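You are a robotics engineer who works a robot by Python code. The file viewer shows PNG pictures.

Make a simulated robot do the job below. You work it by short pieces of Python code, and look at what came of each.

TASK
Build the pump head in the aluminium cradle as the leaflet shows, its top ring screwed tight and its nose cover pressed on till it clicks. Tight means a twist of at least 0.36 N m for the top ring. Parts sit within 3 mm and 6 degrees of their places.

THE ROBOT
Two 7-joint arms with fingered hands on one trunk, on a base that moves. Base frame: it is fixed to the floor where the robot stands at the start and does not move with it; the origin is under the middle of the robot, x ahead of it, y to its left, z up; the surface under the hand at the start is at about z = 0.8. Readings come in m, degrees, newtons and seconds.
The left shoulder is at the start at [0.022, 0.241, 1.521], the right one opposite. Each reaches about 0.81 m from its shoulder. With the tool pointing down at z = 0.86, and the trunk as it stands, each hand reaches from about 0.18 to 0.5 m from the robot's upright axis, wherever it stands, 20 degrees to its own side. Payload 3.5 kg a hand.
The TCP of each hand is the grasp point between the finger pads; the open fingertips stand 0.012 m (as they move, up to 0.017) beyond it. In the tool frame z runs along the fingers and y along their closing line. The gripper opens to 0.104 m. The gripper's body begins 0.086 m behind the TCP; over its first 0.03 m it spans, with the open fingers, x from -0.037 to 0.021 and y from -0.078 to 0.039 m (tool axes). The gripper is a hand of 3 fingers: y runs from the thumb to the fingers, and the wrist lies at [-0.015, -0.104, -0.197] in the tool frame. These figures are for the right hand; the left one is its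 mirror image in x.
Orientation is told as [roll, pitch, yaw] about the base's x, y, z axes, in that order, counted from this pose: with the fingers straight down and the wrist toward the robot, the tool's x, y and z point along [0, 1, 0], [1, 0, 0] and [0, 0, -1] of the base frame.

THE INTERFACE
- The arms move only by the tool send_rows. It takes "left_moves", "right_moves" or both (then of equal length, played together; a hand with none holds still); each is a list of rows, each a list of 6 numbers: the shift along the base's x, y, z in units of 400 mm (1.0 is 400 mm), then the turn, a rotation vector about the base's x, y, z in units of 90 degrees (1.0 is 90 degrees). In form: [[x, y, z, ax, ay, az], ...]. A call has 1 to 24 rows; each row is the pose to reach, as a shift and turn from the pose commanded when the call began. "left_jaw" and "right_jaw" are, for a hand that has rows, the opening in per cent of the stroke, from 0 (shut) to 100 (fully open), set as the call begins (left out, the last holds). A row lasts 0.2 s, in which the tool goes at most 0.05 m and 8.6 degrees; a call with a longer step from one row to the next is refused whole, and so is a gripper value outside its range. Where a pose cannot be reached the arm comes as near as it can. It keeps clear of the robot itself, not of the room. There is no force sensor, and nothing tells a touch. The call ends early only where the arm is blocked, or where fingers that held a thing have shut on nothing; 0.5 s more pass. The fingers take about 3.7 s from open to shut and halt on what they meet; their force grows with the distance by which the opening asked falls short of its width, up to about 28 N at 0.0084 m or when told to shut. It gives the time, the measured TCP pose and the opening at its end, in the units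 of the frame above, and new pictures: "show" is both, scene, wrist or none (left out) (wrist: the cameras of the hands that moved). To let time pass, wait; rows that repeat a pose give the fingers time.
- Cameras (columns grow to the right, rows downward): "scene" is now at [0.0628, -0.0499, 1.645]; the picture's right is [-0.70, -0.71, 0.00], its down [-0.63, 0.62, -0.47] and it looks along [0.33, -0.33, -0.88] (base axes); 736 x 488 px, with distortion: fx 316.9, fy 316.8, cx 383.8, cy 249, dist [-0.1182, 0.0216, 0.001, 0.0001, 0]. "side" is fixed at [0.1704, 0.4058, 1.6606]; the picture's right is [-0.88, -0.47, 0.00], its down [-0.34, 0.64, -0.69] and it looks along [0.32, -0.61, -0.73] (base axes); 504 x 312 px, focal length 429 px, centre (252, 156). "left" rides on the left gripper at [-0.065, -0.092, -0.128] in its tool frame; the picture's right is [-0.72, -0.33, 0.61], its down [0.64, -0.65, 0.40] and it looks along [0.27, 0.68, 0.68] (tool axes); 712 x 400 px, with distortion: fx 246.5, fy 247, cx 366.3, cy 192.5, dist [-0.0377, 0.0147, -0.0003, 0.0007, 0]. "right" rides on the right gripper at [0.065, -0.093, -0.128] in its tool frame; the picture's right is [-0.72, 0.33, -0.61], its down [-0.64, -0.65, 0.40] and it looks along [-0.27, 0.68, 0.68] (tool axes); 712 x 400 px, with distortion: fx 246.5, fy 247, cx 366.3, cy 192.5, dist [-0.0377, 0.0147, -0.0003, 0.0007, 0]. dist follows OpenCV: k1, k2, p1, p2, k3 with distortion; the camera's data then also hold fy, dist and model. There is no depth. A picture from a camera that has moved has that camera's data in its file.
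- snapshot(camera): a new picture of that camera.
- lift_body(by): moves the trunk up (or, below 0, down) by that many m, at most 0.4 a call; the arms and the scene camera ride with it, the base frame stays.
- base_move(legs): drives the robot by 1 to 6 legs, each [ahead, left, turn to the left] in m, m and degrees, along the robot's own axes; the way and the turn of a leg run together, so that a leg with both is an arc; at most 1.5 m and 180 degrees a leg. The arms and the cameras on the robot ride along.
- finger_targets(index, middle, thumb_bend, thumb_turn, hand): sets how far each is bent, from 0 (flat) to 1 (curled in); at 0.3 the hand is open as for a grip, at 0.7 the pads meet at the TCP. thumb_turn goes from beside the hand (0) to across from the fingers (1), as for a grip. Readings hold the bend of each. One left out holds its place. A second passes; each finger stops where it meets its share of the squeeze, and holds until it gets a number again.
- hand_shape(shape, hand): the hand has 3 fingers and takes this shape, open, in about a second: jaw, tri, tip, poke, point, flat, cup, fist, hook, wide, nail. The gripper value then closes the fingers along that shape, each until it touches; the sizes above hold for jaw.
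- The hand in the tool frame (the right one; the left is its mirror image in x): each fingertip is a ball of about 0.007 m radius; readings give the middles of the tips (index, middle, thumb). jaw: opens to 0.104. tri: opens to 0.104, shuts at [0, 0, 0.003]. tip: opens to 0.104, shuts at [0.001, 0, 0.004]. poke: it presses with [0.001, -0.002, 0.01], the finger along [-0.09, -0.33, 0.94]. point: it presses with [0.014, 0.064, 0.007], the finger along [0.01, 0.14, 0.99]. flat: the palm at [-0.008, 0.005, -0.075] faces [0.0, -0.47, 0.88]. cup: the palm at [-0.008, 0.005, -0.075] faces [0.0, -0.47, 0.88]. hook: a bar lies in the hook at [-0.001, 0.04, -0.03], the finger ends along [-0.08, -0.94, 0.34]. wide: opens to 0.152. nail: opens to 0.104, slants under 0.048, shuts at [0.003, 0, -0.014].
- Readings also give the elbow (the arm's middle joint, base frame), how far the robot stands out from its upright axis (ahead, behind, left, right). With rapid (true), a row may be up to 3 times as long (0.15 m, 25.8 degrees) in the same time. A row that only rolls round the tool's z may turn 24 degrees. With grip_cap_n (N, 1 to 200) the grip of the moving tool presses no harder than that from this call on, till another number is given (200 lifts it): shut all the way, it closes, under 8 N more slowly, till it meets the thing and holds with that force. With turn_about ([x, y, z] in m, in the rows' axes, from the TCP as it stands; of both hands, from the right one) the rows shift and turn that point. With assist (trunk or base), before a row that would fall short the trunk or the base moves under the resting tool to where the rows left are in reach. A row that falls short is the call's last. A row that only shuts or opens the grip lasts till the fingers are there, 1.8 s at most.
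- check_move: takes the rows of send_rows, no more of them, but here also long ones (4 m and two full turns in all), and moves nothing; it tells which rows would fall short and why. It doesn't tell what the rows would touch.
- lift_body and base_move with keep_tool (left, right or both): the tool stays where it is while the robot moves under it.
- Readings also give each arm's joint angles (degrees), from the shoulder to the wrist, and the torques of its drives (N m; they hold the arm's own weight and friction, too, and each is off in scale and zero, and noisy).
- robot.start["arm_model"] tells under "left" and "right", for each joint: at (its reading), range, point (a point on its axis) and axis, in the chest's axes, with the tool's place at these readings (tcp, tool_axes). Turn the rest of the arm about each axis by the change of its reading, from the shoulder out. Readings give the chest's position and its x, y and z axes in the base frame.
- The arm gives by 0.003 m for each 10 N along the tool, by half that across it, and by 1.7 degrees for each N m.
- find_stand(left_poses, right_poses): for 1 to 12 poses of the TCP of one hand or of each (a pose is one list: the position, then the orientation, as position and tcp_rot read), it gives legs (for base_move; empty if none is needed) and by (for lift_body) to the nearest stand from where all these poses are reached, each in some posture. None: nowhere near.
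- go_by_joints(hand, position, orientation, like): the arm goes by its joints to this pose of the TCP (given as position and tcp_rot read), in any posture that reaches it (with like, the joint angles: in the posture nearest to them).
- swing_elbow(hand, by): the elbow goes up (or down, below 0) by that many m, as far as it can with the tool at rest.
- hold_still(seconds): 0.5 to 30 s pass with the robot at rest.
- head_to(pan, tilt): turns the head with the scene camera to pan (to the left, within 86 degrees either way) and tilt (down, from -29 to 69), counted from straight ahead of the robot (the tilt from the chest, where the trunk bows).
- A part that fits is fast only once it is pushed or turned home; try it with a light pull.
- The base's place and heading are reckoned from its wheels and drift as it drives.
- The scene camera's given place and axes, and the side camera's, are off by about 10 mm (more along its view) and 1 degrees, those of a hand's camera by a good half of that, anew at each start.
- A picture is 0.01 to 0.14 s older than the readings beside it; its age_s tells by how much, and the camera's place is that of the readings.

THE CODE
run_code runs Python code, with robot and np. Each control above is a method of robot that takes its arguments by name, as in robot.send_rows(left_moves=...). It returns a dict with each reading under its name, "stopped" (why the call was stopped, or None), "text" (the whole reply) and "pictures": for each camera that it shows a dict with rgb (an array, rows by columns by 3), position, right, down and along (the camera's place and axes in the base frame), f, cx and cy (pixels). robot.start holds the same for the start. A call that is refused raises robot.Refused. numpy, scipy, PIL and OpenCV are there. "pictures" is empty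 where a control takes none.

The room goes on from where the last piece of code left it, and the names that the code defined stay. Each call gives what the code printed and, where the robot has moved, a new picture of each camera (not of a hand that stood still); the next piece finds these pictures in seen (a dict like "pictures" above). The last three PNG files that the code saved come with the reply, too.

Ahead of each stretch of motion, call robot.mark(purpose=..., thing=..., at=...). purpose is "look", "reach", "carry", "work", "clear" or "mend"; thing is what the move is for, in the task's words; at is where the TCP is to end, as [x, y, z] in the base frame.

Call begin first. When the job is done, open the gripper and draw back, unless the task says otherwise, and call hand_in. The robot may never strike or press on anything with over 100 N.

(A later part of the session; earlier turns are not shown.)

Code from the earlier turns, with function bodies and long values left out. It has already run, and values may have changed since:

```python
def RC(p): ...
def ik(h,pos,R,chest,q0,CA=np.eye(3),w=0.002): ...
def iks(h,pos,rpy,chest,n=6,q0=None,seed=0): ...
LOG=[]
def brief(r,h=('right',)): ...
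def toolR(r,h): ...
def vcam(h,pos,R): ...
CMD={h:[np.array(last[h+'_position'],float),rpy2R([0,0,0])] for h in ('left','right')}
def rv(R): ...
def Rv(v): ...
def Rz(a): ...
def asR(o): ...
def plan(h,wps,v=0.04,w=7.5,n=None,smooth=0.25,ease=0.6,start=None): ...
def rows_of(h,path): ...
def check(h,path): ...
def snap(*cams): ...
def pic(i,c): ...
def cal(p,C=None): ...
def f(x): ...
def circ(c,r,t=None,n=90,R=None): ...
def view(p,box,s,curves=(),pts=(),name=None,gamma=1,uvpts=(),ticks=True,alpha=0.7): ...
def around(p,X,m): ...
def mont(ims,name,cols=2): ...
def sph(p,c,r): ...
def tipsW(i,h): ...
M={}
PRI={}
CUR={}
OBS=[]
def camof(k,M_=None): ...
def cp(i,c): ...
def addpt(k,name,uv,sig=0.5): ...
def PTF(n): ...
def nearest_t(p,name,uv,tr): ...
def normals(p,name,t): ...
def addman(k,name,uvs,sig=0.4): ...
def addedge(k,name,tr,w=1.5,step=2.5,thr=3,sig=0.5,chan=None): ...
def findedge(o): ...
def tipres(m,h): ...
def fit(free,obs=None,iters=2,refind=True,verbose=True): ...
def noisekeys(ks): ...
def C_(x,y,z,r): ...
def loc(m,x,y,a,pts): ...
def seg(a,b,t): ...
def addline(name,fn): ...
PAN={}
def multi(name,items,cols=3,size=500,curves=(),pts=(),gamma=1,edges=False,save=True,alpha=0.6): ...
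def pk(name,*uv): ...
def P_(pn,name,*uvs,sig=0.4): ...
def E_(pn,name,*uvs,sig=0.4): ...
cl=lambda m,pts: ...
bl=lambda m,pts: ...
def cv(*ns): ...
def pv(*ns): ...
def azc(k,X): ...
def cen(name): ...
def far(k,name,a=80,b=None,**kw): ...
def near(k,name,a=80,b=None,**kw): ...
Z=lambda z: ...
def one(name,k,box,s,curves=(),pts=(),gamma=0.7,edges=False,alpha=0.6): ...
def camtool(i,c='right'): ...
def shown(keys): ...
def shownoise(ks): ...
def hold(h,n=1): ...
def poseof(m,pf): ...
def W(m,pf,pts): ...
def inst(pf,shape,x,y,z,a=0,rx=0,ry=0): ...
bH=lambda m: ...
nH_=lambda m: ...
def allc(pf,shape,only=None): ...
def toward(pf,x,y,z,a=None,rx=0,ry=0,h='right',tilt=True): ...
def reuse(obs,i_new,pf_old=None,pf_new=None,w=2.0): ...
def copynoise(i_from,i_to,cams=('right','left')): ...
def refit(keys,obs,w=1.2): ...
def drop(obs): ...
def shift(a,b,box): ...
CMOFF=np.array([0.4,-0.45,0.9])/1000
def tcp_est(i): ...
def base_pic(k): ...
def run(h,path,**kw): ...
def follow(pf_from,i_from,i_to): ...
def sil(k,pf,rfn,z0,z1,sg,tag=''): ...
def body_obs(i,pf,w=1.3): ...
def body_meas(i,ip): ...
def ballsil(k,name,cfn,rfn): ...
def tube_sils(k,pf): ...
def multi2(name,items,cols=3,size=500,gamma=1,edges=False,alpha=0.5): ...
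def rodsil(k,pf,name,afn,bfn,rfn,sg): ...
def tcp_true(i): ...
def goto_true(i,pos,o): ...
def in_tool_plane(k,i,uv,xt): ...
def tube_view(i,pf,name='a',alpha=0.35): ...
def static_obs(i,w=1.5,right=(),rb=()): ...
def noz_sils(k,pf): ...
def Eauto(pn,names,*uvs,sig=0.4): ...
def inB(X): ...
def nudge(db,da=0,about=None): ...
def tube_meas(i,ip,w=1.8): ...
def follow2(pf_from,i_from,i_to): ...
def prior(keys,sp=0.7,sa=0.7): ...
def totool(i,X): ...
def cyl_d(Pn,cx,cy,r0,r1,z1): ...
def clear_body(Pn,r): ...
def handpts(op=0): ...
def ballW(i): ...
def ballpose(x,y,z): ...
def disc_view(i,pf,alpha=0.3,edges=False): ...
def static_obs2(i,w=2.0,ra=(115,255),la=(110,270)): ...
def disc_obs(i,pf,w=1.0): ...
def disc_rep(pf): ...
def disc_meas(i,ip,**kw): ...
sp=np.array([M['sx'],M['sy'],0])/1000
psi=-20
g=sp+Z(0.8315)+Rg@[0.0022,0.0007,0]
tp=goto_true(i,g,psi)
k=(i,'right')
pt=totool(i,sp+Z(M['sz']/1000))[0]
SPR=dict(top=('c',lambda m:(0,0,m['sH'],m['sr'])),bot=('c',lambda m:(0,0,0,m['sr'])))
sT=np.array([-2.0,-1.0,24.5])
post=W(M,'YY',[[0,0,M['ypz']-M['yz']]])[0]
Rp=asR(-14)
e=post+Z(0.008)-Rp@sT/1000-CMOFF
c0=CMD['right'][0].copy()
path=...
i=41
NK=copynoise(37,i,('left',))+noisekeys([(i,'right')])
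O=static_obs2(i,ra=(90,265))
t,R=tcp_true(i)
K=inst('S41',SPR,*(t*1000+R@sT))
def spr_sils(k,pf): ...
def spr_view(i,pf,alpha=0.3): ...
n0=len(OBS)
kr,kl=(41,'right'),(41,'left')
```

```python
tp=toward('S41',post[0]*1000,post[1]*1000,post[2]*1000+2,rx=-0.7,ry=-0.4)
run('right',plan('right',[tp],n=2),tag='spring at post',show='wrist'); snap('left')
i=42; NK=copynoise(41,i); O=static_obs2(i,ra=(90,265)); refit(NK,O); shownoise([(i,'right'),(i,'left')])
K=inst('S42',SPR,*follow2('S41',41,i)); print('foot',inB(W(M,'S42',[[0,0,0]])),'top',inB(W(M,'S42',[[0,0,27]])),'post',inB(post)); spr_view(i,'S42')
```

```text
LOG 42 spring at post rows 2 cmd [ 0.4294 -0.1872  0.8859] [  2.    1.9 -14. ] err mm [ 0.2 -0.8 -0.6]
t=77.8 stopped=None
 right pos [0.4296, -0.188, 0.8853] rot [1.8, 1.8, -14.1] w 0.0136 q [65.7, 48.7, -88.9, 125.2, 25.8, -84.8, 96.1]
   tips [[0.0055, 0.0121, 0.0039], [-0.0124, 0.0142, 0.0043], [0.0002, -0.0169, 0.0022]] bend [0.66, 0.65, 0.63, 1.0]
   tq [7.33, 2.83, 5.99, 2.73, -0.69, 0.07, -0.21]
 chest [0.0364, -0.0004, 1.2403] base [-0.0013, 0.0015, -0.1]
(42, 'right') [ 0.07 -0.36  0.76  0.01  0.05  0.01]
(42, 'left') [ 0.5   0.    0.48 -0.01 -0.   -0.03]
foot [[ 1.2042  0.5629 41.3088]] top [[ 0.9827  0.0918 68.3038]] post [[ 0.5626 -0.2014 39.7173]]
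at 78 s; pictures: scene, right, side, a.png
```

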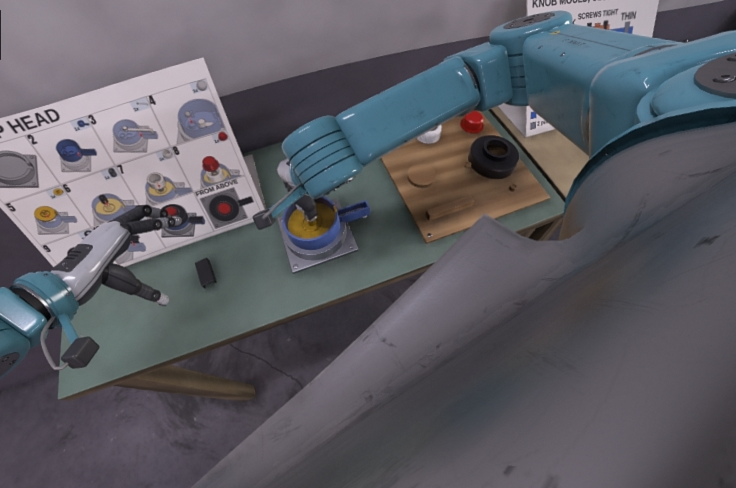

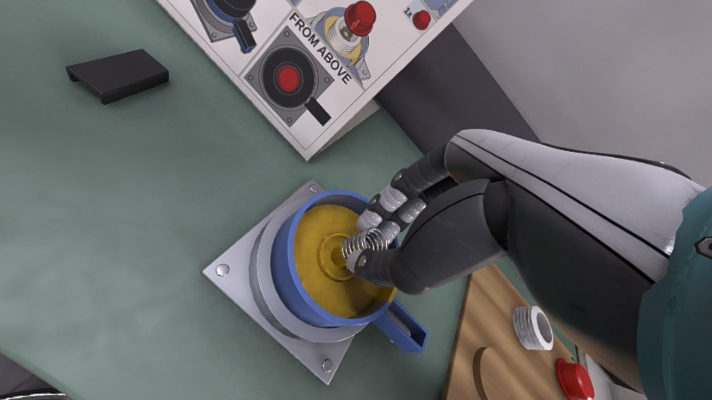

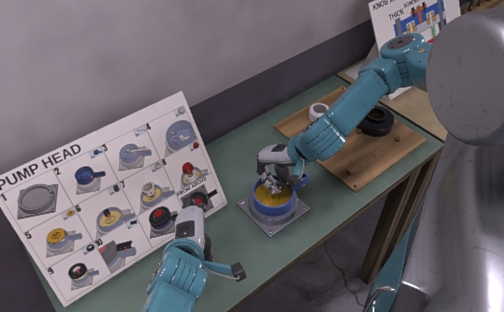

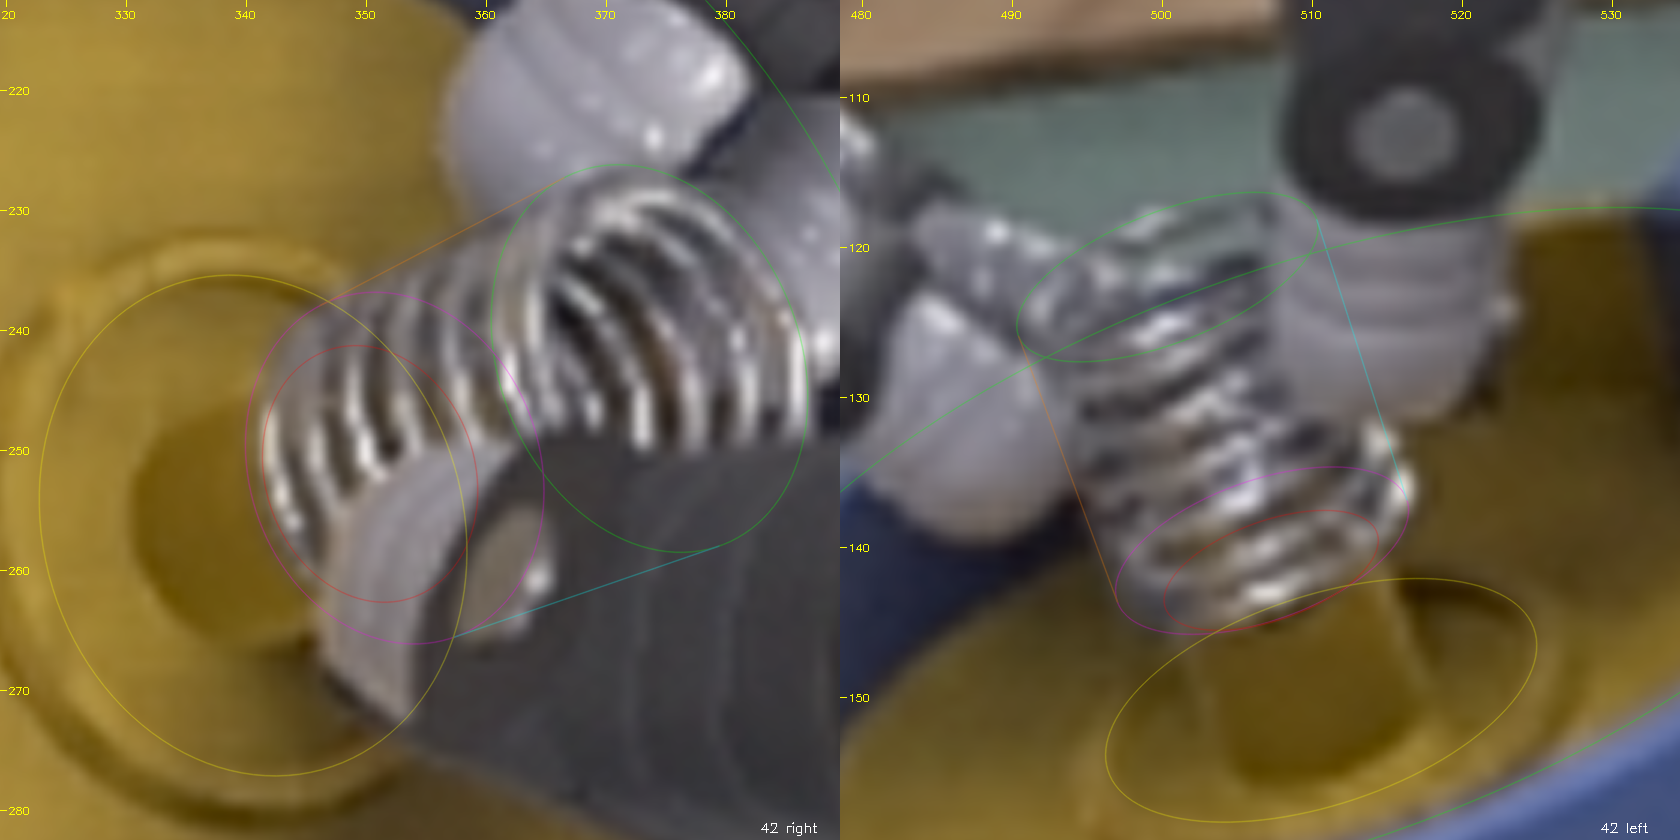

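```python
path=[nudge([-0.6,-0.5,-0.8]),nudge([-0.7,-0.55,-3.5]),nudge([-0.7,-0.5,-8]),nudge([-0.65,-0.45,-13.5]),nudge([-0.6,-0.4,-17.6])]
run('right',path,tag='spring down',show='wrist'); snap('left')
i=43; NK=copynoise(42,i); O=static_obs2(i,ra=(90,265)); refit(NK,O); shownoise([(i,'right'),(i,'left')])
K=inst('S43',SPR,*follow2('S41',41,i)); print('foot',inB(W(M,'S43',[[0,0,0]])),'top',inB(W(M,'S43',[[0,0,27]])),'post',inB(post)); spr_view(i,'S43')
```

```text
LOG 43 spring down rows 5 cmd [ 0.4293 -0.1865  0.8683] [  2.    1.9 -14. ] err mm [ 0.8 -0.3  0.2]
t=79.2 stopped=None
 right pos [0.4301, -0.1868, 0.8685] rot [1.8, 1.7, -14.0] w 0.0136 q [65.0, 48.0, -91.1, 123.3, 23.7, -82.9, 97.4]
   tips [[0.0055, 0.0121, 0.0039], [-0.0124, 0.0142, 0.0043], [-0.0004, -0.0176, 0.0027]] bend [0.66, 0.65, 0.63, 1.0]
   tq [6.66, 2.84, 5.26, 3.19, -0.65, -0.07, -0.15]
 chest [0.0367, 0.0016, 1.239] base [-0.0013, 0.0015, -0.1]
(43, 'right') [-0.26 -0.56  0.77  0.02  0.15 -0.02]
(43, 'left') [ 0.41 -0.03  0.45 -0.01  0.   -0.03]
foot [[ 0.184   0.609  23.9244]] top [[-0.0251  0.097  50.9187]] post [[ 0.5626 -0.2014 39.7173]]
at 79 s; pictures: scene, right, side, a.png
```

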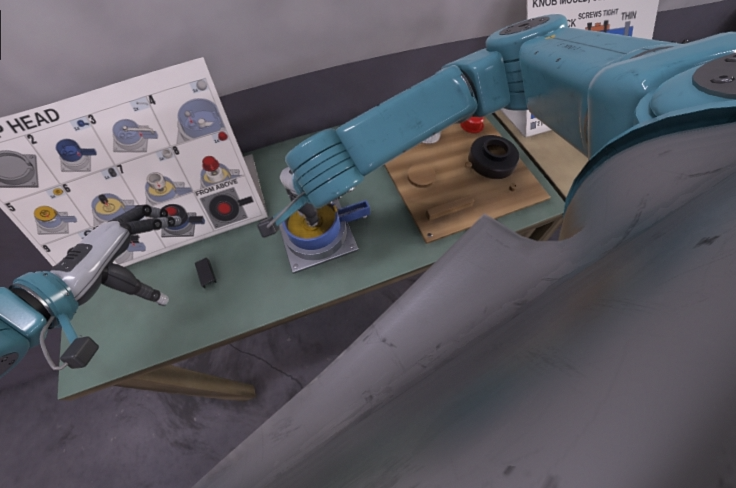

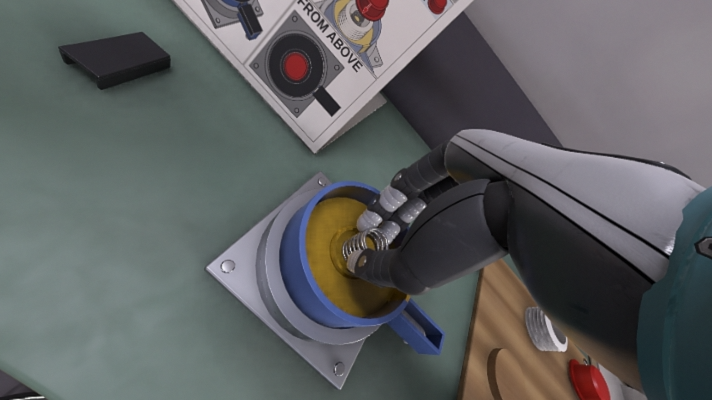

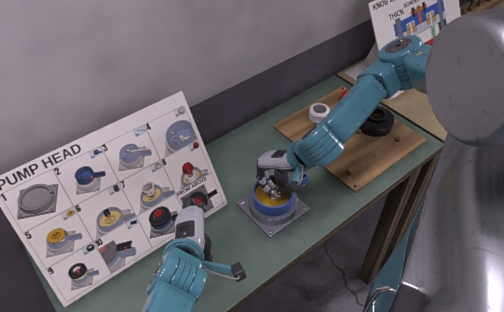

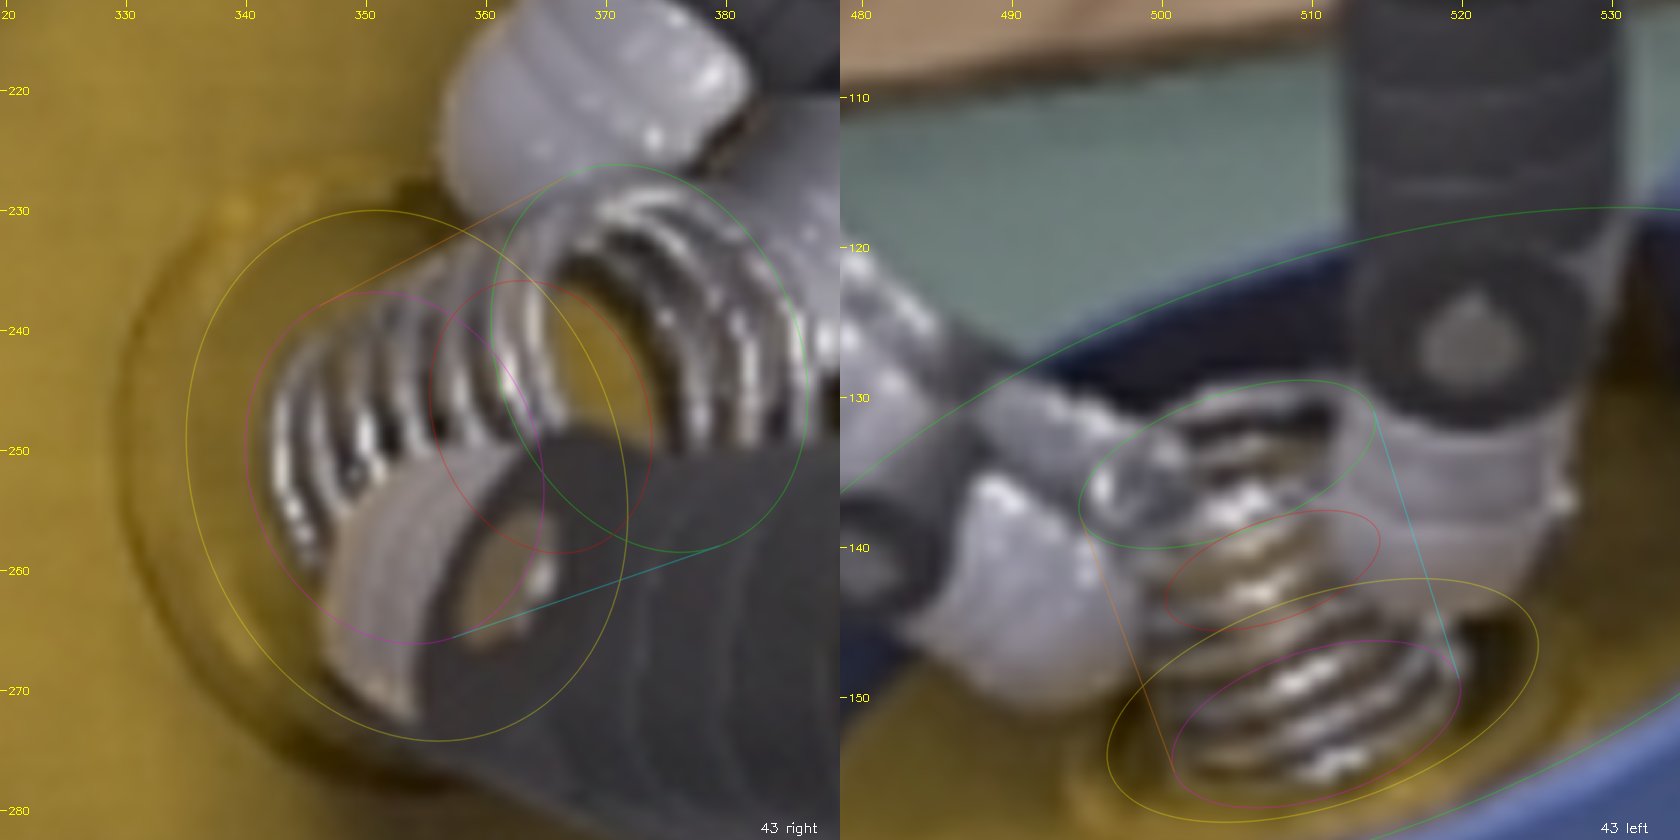

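```python
c0=CMD['right'][0].copy(); R_=CMD['right'][1]
robot.mark(purpose='clear',thing='spring',at=list(c0+Z(0.035)))
path=[(c0,R_),(c0+Z(0.006),R_),(c0+Z(0.02),asR(-14)),(c0+Z(0.034),asR(-15))]
run('right',path,jaw=21,tag='spring released'); snap('left')
i=44; NK=copynoise(43,i); O=static_obs2(i,ra=(90,265)); refit(NK,O)
K=inst('SS',SPR,M['YYx'],M['YYy'],M['YYz']); spr_view(i,'SS',0.2)
wp=np.array([M['wx'],M['wy'],0])/1000
psi=-20; Rg=asR(psi); g=wp+Z(0.8355)+Rg@[0.0015,0.0005,0]
c0=CMD['right'][0].copy()
path=plan('right',[(g*[1,1,0]*0.88+c0*[1,1,0]*0.12+Z(0.895),psi),(g+Z(0.028),psi,0.025)],v=0.045)
txt=robot.check_move(right_moves=rows_of('right',path+[(g,Rg)]))['text']; print(len(path),txt)
if 'every row' in txt:
    robot.mark(purpose='reach',thing='white bellows',at=list(g))
    run('right',path,jaw=48,tag='above bellows'); snap('left')
    i=len(LOG)-1; k=(i,'right')
    one('b',k,(230,150,520,400),4.5,cv('wout','win','wbot','bAC','rfl','rtop'),pv('A','C'),gamma=0.7,alpha=0.35)
```

```text
LOG 44 spring released rows 4 cmd [ 0.4293 -0.1865  0.9023] [  0.   0. -15.] err mm [ 0.8 -0.5 -0.8]
t=81.4 stopped=None
 right pos [0.4301, -0.187, 0.9015] rot [-0.2, 0.1, -15.0] w 0.0294 q [67.6, 47.3, -89.0, 127.3, 26.1, -90.5, 97.0]
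   tips [[0.0062, 0.0233, 0.0036], [-0.0105, 0.0234, 0.0045], [-0.0003, -0.0236, 0.0035]] bend [0.58, 0.58, 0.58, 1.0]
   tq [7.5, 2.77, 5.78, 2.48, -0.61, -0.1, -0.17]
 chest [0.0368, 0.0016, 1.239] base [-0.0013, 0.0015, -0.1]
10 every row is in reach
right fingertips at the last pose, as now bent (base frame): [[0.476, -0.547, 0.832], [0.471, -0.563, 0.832], [0.43, -0.537, 0.833]]
LOG 45 above bellows rows 10 cmd [ 0.4521 -0.5448  0.8635] [  0.   0. -20.] err mm [-0.1  0.8 -1.2]
t=83.8 stopped=None
 right pos [0.452, -0.544, 0.8623] rot [0.1, 0.1, -20.0] w 0.0747 q [62.2, 83.4, -87.3, 92.0, 49.4, -31.2, 55.8]
   tips [[0.006, 0.0428, 0.0039], [-0.0106, 0.0423, 0.0037], [-0.0014, -0.045, 0.0026]] bend [0.42, 0.42, 0.41, 0.99]
   tq [4.57, 9.37, 6.47, 0.65, -0.33, 0.23, -0.16]
 chest [0.0367, 0.0014, 1.2395] base [-0.0013, 0.0015, -0.1]
at 84 s; pictures: scene, right, side, a.png, b.png
```

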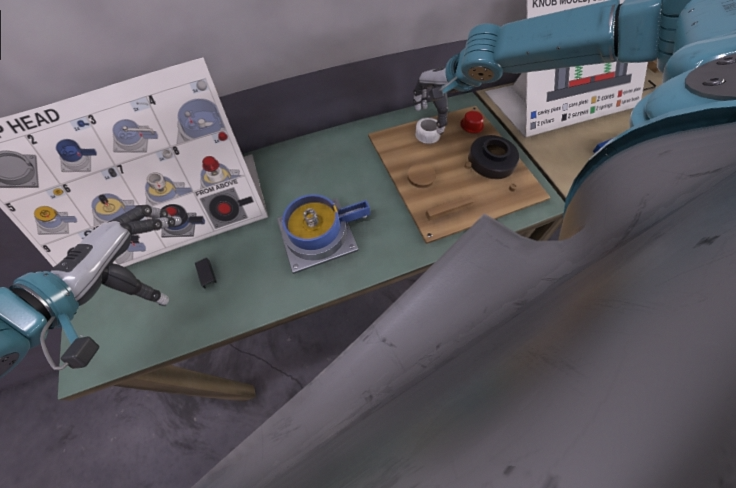

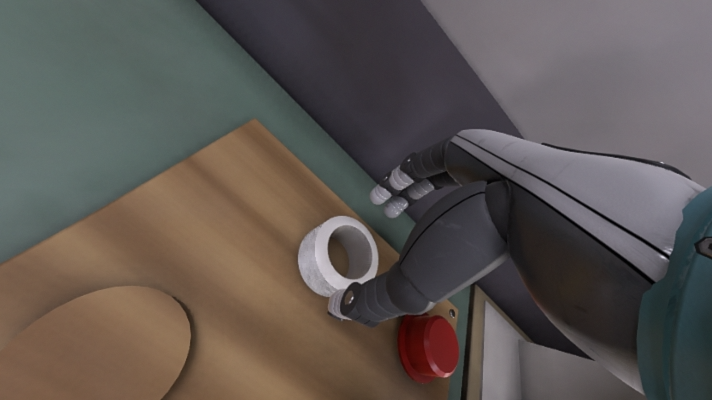

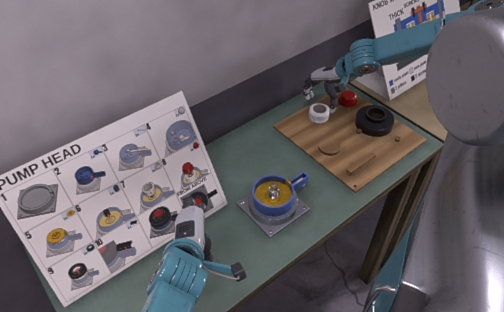

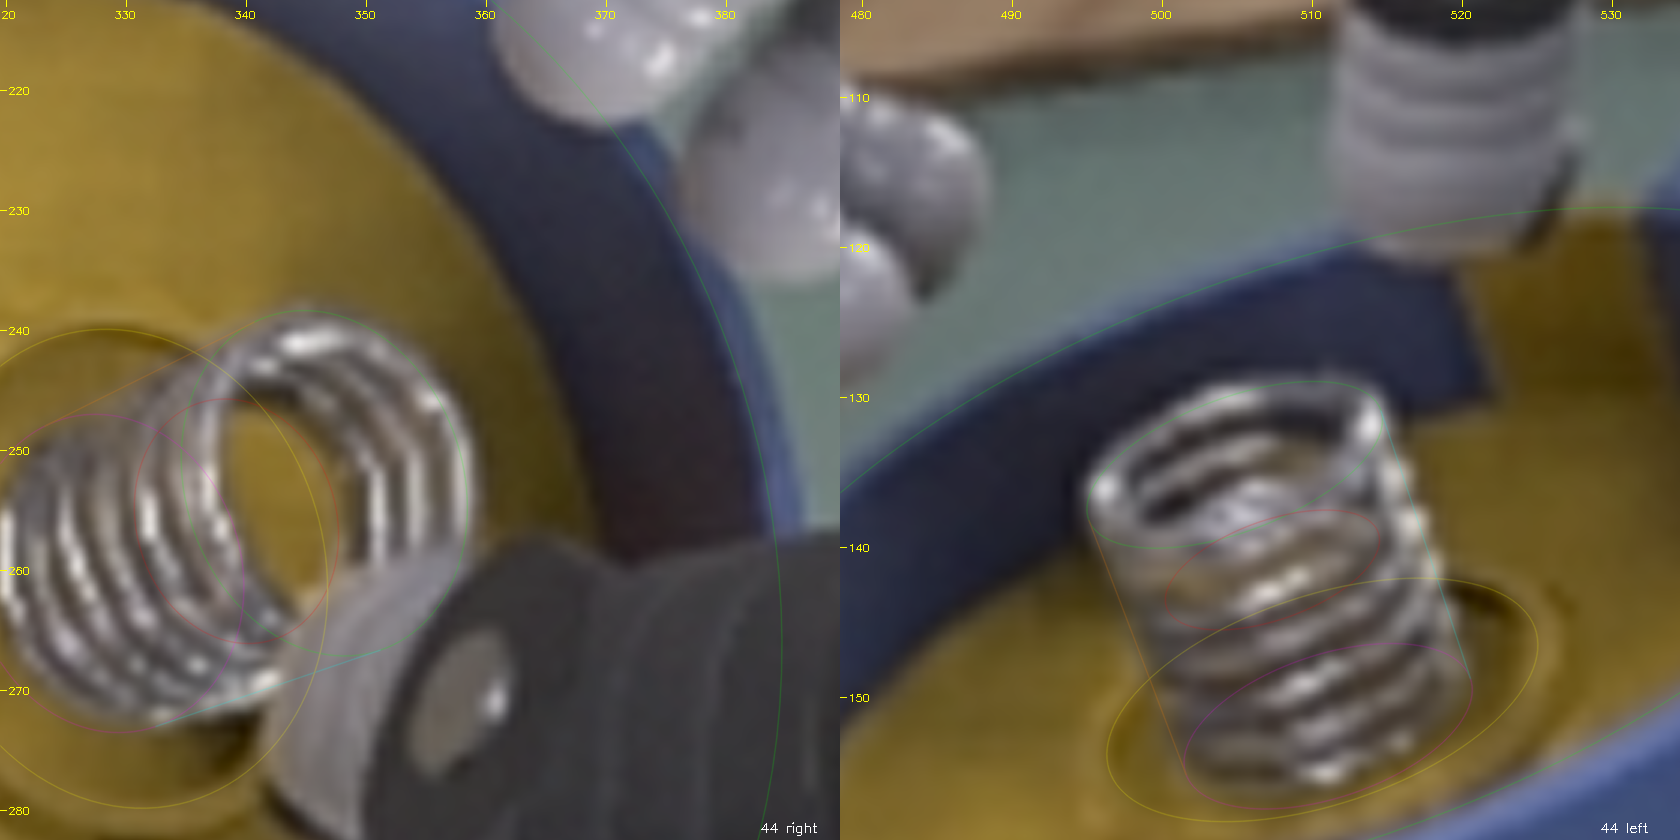

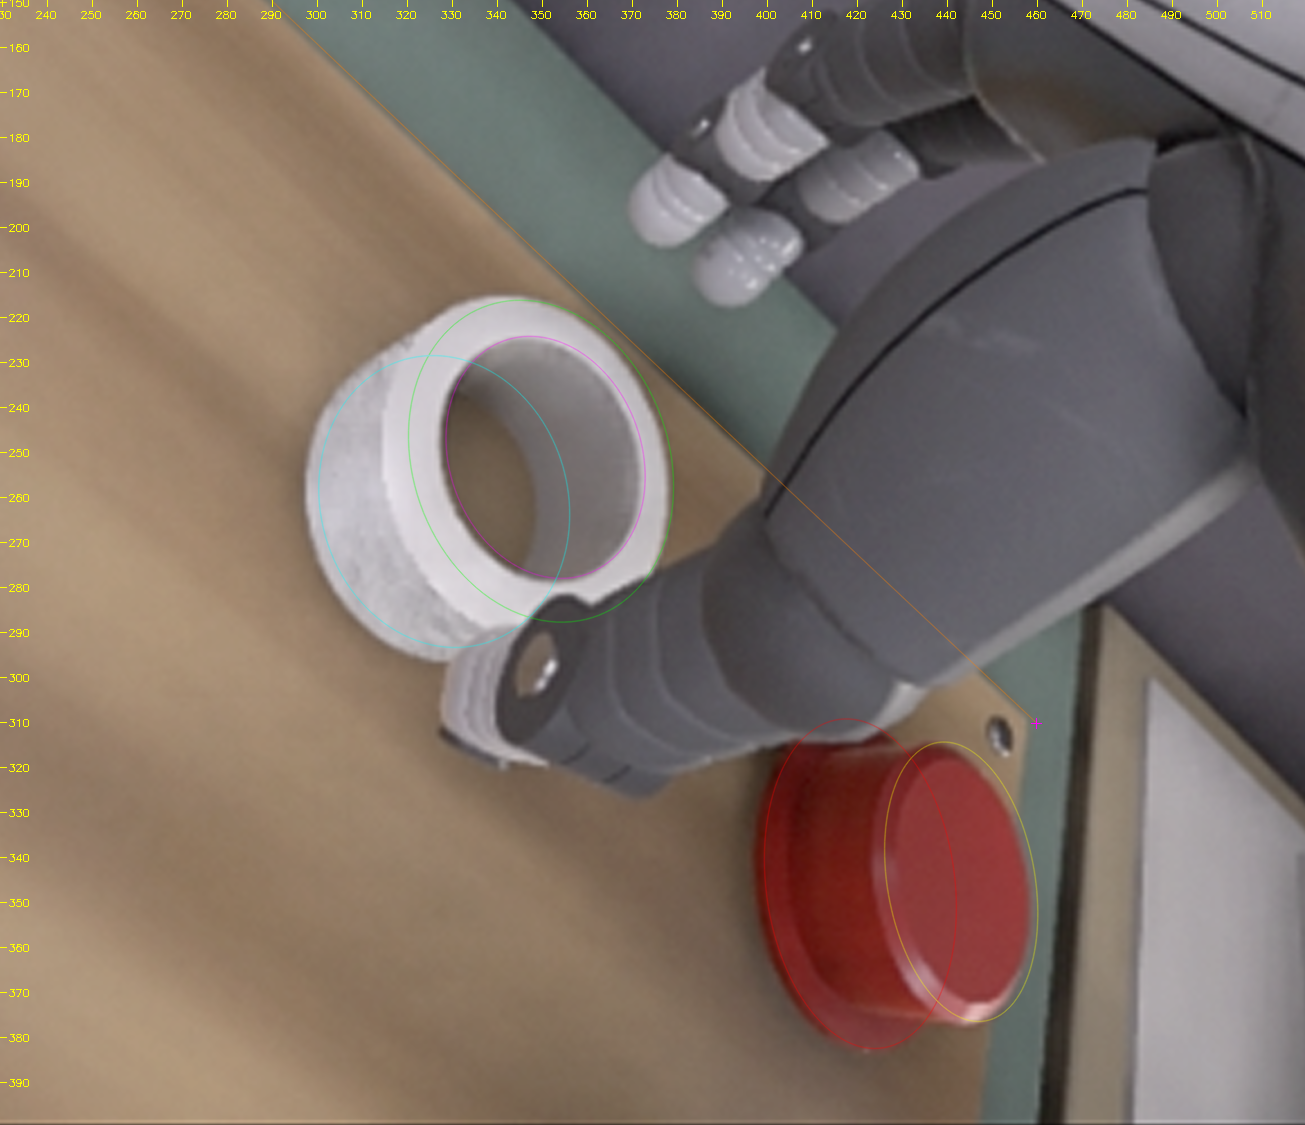

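```python
i=45; k=(i,'right'); n0=len(OBS)
M.update(wr2=29,wz2=834,wz3=808); CUR['wc']=C_('wx','wy','wz2','wr2'); CUR['wb2']=C_('wx','wy','wz3','wr2'); CUR['wib']=C_('wx','wy','dz','wri')
M.update(rr0=20.5,rz0=837,rz1=834,rfb=808); CUR['rt0']=C_('rx','ry','rz0','rr0'); CUR['rt1']=C_('rx','ry','rz1','rr'); CUR['rfb']=C_('rx','ry','rfb','rfr'); CUR['rneck']=C_('rx','ry','rfz','rr')
addedge(k,'win',(0,360),w=2,step=4); addpt(k,'A',(253.5,117.5),0.7)
E_('b','wc',(383,440),(400,365),(410,555),(470,625),(500,295),(450,308)); E_('b','wb2',(305,490),(330,395),(345,605),(430,660)); E_('b','wib',(536,500),(510,425),(470,392))
E_('b','rt0',(896,850),(940,757),(1030,900),(985,1003)); E_('b','rt1',(873,860),(900,965),(965,1025),(930,743)); E_('b','rfb',(754,860),(790,990),(775,765)); E_('b','rfl',(870,1050)); E_('b','rneck',(789,870),(815,965))
PAN['p38']=([((38,'right'),230,150,4.5)],1,9999); PAN['p29']=([((29,'right'),130,60,3.5)],1,9999); PAN['p21']=([((21,'right'),130,120,4)],1,9999)
E_('p38','wc',(733,760),(760,890),(865,978)); E_('p38','wb2',(629,780),(660,900),(730,963))
E_('p29','wc',(1068,930),(1085,1030),(1150,1098),(1115,841)); E_('p29','wb2',(985,950),(1010,1045),(1010,868))
E_('p21','wc',(820,50),(860,165),(960,221)); E_('p21','wb2',(756,120),(800,222),(890,270))
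drop([o for o in OBS if o['name'] in('wout','wbot','rtop')])
O=[o for o in OBS if o['name'] in('win','wc','wb2','wib','rt0','rt1','rfb','rfl','rneck') or (o['k']==k)]
fit('wx wy wz wri wr2 wz2 wz3 rx ry rr0 rz0 rz1 rr rfb rfr rfz'.split()+noisekeys([k]),O,iters=3,verbose=False); shown('wx wy wz wri wr2 wz2 wz3 rx ry rr0 rz0 rz1 rr rfb rfr rfz dz'.split()); shownoise([k])
cs=['win','wc','wb2','rt0','rt1','rfb','rfl']
multi2('b',[((45,'right'),(385,295),95,cs,[]),((45,'left'),(530,55),38,cs,[]),((44,'right'),(540,355),50,cs,[])],size=560,gamma=0.65,alpha=0.25)
```

```text
wx=451.0 wy=-545.9 wz=838.8 wri=20.2 wr2=29.1 wz2=836.2 wz3=809.6 rx=398.6 ry=-652.6 rr0=20.2 rz0=835.7 rz1=832.9 rr=23.0 rfb=808.5 rfr=29.2 rfz=811.4 dz=807.0
(45, 'right') [ 0.67 -0.38  0.39 -0.01 -0.07 -0.01]
at 84 s; pictures: b.png
```

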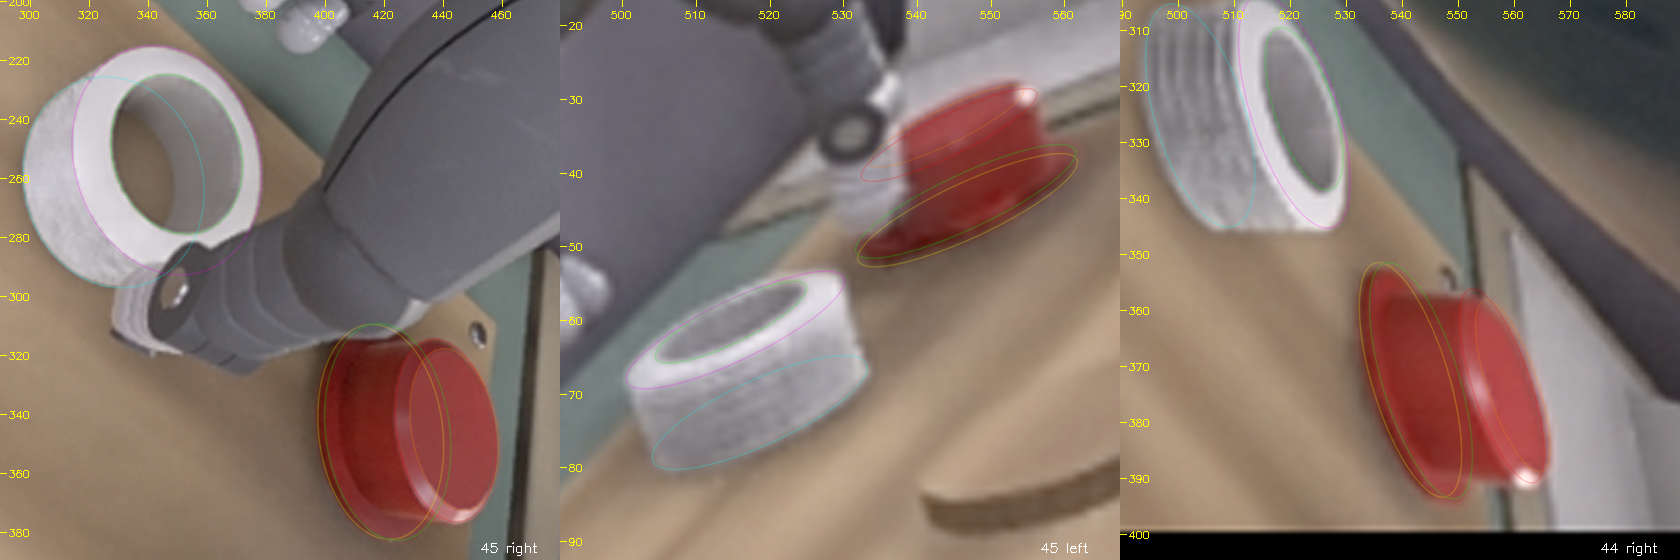

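```python
wp=np.array([M['wx'],M['wy'],0])/1000; g=wp+Z(0.8357)+Rg@[0.0015,0.001,0]
tp=goto_true(45,g,psi); print(g,tp[0])
run('right',plan('right',[tp],v=0.013),jaw=45,tag='at bellows',show='wrist')
i=46; k=(i,'right'); O=[addedge(k,'win',(0,360),w=3,step=4),near(k,'wb2',70,w=3),addedge(k,'bAC',(0.01,0.2),w=2.5)]; refit(noisekeys([k]),O); shownoise([k])
pt=totool(i,wp+Z(M['wz']/1000))[0]; print('top in tool',pt)
if abs(pt[0]+1.5)<2.5 and abs(pt[1]+1)<2.5:
    run('right',hold('right'),jaw=20,grip_cap_n=8,tag='grip bellows',show='wrist'); snap('left'); copynoise(46,47,('right',))
    cs=['win','wc','wb2']
    multi2('a',[((46,'right'),(360,240),62,cs,[]),((47,'right'),(360,240),62,cs,[]),((47,'left'),wp+Z(0.83),35,cs,[])],cols=3,size=560,gamma=0.8,alpha=0.3)
```

```text
[ 0.4525 -0.5448  0.8357] [ 0.4519 -0.5447  0.8366]
LOG 46 at bellows rows 3 cmd [ 0.4519 -0.5447  0.8366] [  0.   0. -20.] err mm [ 0.6 -0.8 -0.4]
t=84.9 stopped=None
 right pos [0.4525, -0.5455, 0.8362] rot [0.0, 0.0, -20.0] w 0.0681 q [59.1, 80.7, -88.0, 88.7, 44.9, -28.1, 60.3]
   tips [[0.0064, 0.0411, 0.0035], [-0.0102, 0.0403, 0.0047], [0.0002, -0.0402, 0.0022]] bend [0.44, 0.44, 0.44, 0.99]
   tq [4.72, 9.8, 6.24, 0.01, -0.35, 0.32, -0.15]
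 chest [0.0367, 0.0015, 1.2395] base [-0.0013, 0.0015, -0.1]
(46, 'right') [-0.53 -0.21  0.48 -0.    0.08  0.03]
top in tool [-1.7052 -1.0768 -2.7952]
LOG 47 grip bellows rows 1 cmd [ 0.4519 -0.5447  0.8366] [  0.   0. -20.] err mm [ 0.7 -0.7 -0.3]
t=86.0 stopped=None
 right pos [0.4526, -0.5454, 0.8363] rot [0.0, 0.0, -20.0] w 0.0508 q [59.1, 80.7, -88.0, 88.7, 44.9, -28.2, 60.3]
   tips [[0.0063, 0.0316, 0.004], [-0.0112, 0.0326, 0.0037], [-0.0002, -0.0341, 0.0035]] bend [0.51, 0.51, 0.5, 1.0]
   tq [4.92, 10.15, 6.1, 0.14, -0.29, 0.32, -0.17]
 chest [0.0367, 0.0015, 1.2395] base [-0.0013, 0.0015, -0.1]
at 86 s; pictures: scene, right, side, a.png
```

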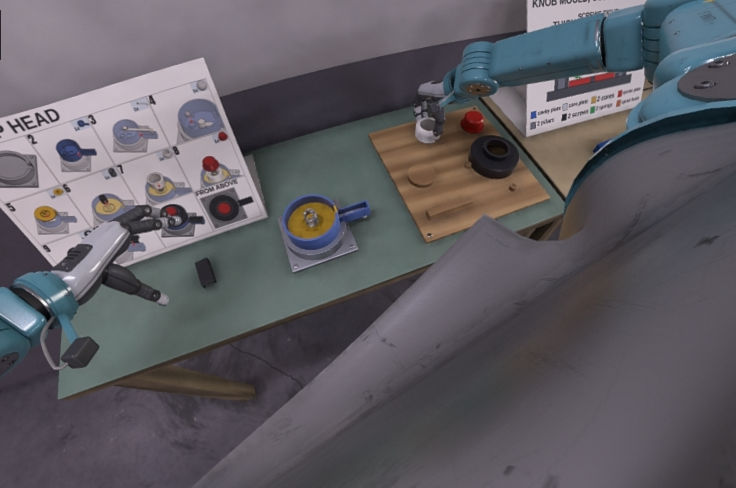

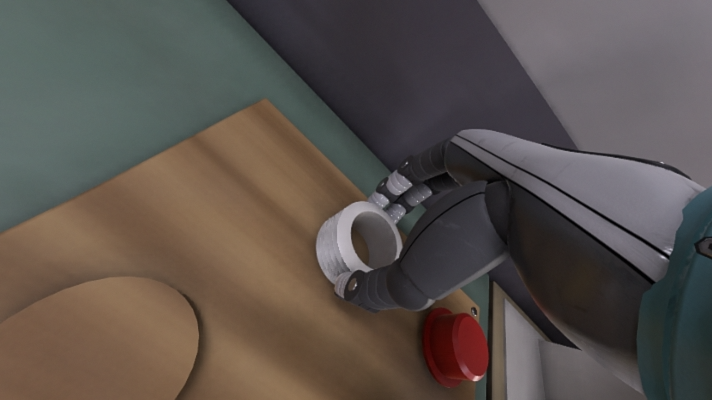

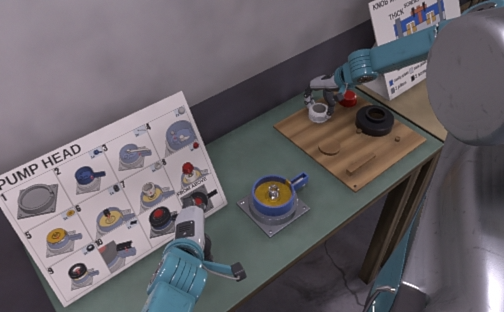

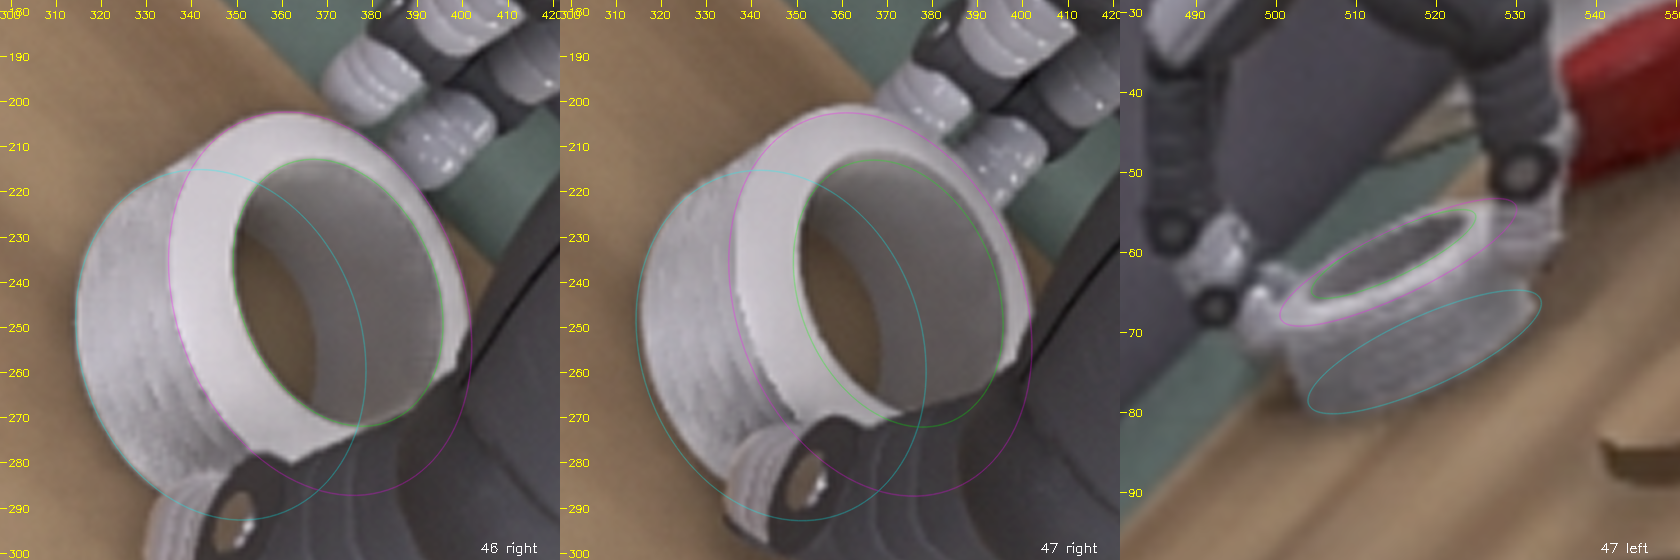

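```python
BEL=dict(inn=('c',lambda m:(0,0,m['wz']-m['dz'],m['wri'])),c=('c',lambda m:(0,0,m['wz2']-m['dz'],m['wr2'])),b=('c',lambda m:(0,0,m['wz3']-m['dz'],m['wr2'])),ib=('c',lambda m:(0,0,0,m['wri'])))
wT=np.array([-1.7,0.4,29.0]); yc=W(M,'YY',[[0,0,0]])[0]
Rp=asR(-14); e=yc+Z(0.013)-Rp@wT/1000-np.array([0.0005,-0.0003,0])
c0=CMD['right'][0].copy()
robot.mark(purpose='carry',thing='white bellows',at=list(e-Z(0.013)))
path=plan('right',[(c0+Z(0.02),None,0.012),(c0+[-0.002,0.03,0.08],None,0.03),(e+Z(0.04),Rp),(e,Rp,0.012)],v=0.042,smooth=0.15)
run('right',path,tag='bellows above'); snap('left')
i=48; NK=copynoise(44,i); O=static_obs2(i,ra=(100,265)); refit(NK,O); shownoise([(i,'right'),(i,'left')])
t,R=tcp_true(i); K=inst('W48',BEL,*(t*1000+R@wT))
def bel_sils(k,pf): return [sil(k,pf,lambda m:m['wr2'],3,29,sg) for sg in(1,-1)]
def bel_view(i,pf,alpha=0.3,edges=False):
    multi2('a',[(k,X,mg,[pf+'inn',pf+'c',pf+'b']+bel_sils(k,pf)+['YYwo','BBinn'],[]) for k,X,mg in[((i,'right'),(355,248),70),((i,'left'),(510,135),52.5)]],cols=2,size=840,gamma=0.8,alpha=alpha,edges=edges)
def bel_obs(i,pf,w=2):
    n0=len(OBS); kr,kl=(i,'right'),(i,'left')
    far(kr,pf+'inn',20,230,w=w,step=4); far(kr,pf+'c',-55,100,w=w); near(kr,pf+'b',70,40,w=w); addedge(kl,pf+'inn',(0,360),w=w); near(kl,pf+'b',80,w=w); far(kl,pf+'c',50,w=w)
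    return OBS[n0:]
O=bel_obs(i,'W48'); KK=[k for k in K if k[-1]!='a']; refit(KK,O); fit(KK,O)
print('foot',inB(W(M,'W48',[[0,0,0]])),'disc',inB(yc)); bel_view(i,'W48')
```

```text
LOG 48 bellows above rows 16 cmd [ 0.4282 -0.1869  0.8852] [  0.   0. -14.] err mm [ 0.8 -0.6  0.4]
t=89.6 stopped=None
 right pos [0.429, -0.1875, 0.8856] rot [0.1, -0.1, -14.2] w 0.0502 q [67.1, 47.6, -91.6, 125.9, 23.7, -87.3, 97.8]
   tips [[0.0061, 0.0312, 0.004], [-0.0112, 0.0326, 0.0037], [-0.001, -0.0353, 0.0036]] bend [0.51, 0.51, 0.5, 1.0]
   tq [6.88, 2.62, 5.74, 2.58, -0.83, 0.0, -0.16]
 chest [0.0369, 0.0015, 1.2387] base [-0.0013, 0.0015, -0.1]
(48, 'right') [-0.01  0.07  0.68 -0.    0.03 -0.02]
(48, 'left') [ 0.43 -0.03  0.52 -0.    0.01 -0.04]
W48x=428.73(0.15) W48y=-190.35(0.13) W48z=855.57(0.13) W48rx=-0.12(0.23) W48ry=-0.15(0.27)
48ri:W48inn n30 -0.10/0.25 | 48ri:W48c n10 -0.01/0.09 | 48ri:W48b n29 -0.10/0.10 | 48le:W48inn n36 0.10/0.10 | 48le:W48b n25 -0.20/0.20 | 48le:W48c n10 -0.10/0.11
foot [[ 1.6515  0.3503 35.8897]] disc [[ 0.4014 -0.2018 23.4864]]
at 90 s; pictures: scene, right, side, a.png
```

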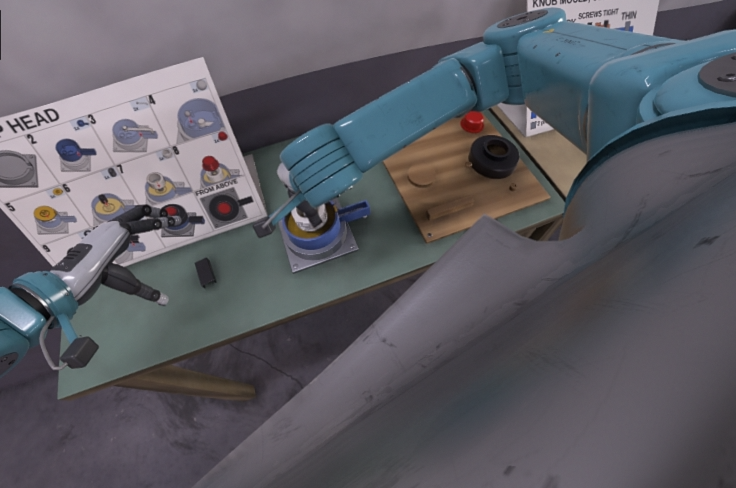

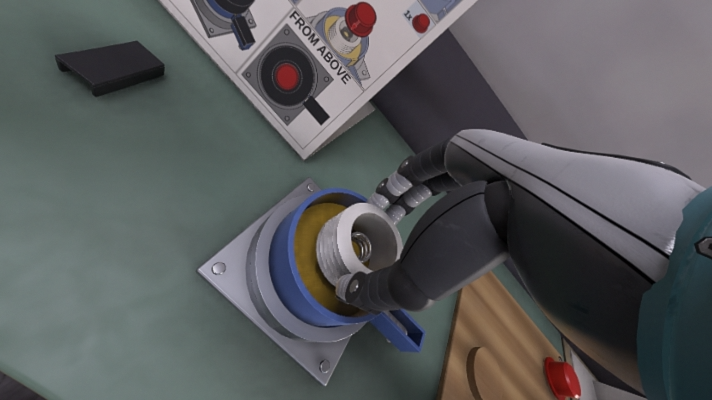

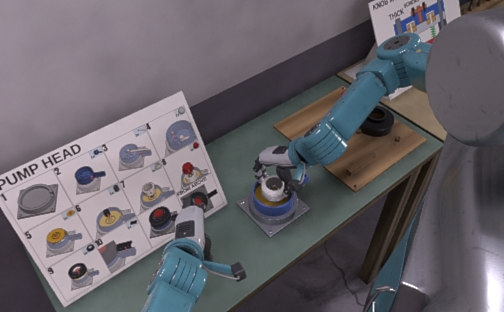

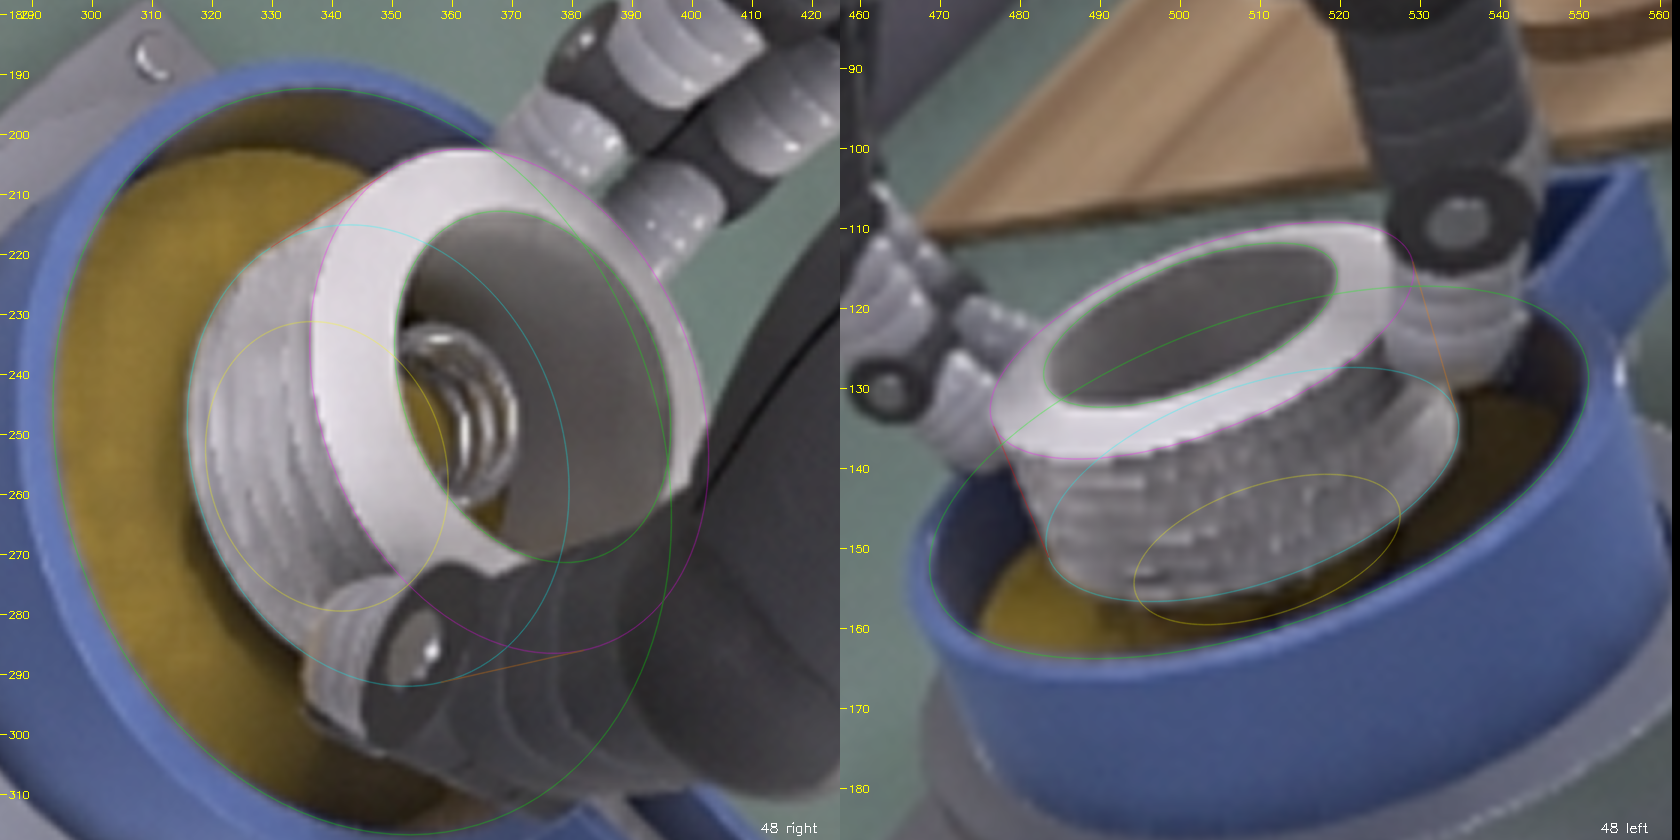

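```python
path=[nudge([-1.1,-0.6,-3]),nudge([-1.2,-0.65,-6.5]),nudge([-1.2,-0.7,-9.5]),nudge([-1.2,-0.7,-12.5])]
run('right',path,tag='bellows down',show='wrist'); snap('left')
def bel_meas(i,ip):
    NK=copynoise(ip,i); O=static_obs2(i,ra=(100,265)); refit(NK,O); shownoise([(i,'right'),(i,'left')]); pf='W%d'%i
    K=inst(pf,BEL,*follow2('W%d'%ip,ip,i)); print('pred',inB(W(M,pf,[[0,0,0]])))
    O=[o for o in bel_obs(i,pf) if not(o['k'][1]=='left' and o['name'][-1]=='b')]; KK=[k for k in K if k[-1]!='a']; refit(KK,O); shown(KK)
    print('foot',inB(W(M,pf,[[0,0,0]])),'disc',inB(yc)); bel_view(i,pf)
bel_meas(49,48)
```

```text
LOG 49 bellows down rows 4 cmd [ 0.428  -0.1856  0.8727] [  0.   0. -14.] err mm [ 0.6 -0.6  0.7]
t=90.7 stopped=None
 right pos [0.4286, -0.1862, 0.8734] rot [0.0, -0.1, -14.2] w 0.0502 q [65.7, 46.7, -92.2, 124.6, 22.0, -86.6, 98.3]
   tips [[0.0061, 0.0312, 0.004], [-0.0112, 0.0326, 0.0037], [-0.001, -0.0353, 0.0036]] bend [0.51, 0.51, 0.5, 1.0]
   tq [6.96, 2.79, 5.53, 3.01, -0.78, 0.03, -0.15]
 chest [0.0369, 0.0015, 1.2387] base [-0.0013, 0.0015, -0.1]
(49, 'right') [-0.28 -0.23 -0.14 -0.03  0.1  -0.06]
(49, 'left') [ 0.33 -0.13  0.32  0.    0.   -0.06]
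pred [[-0.205  -1.0437 24.0225]]
W49x=427.8 W49y=-188.0 W49z=844.5 W49rx=-0.6 W49ry=-0.1
foot [[-0.1243 -1.3887 24.7867]] disc [[ 0.4014 -0.2018 23.4864]]
at 91 s; pictures: scene, right, side, a.png
```

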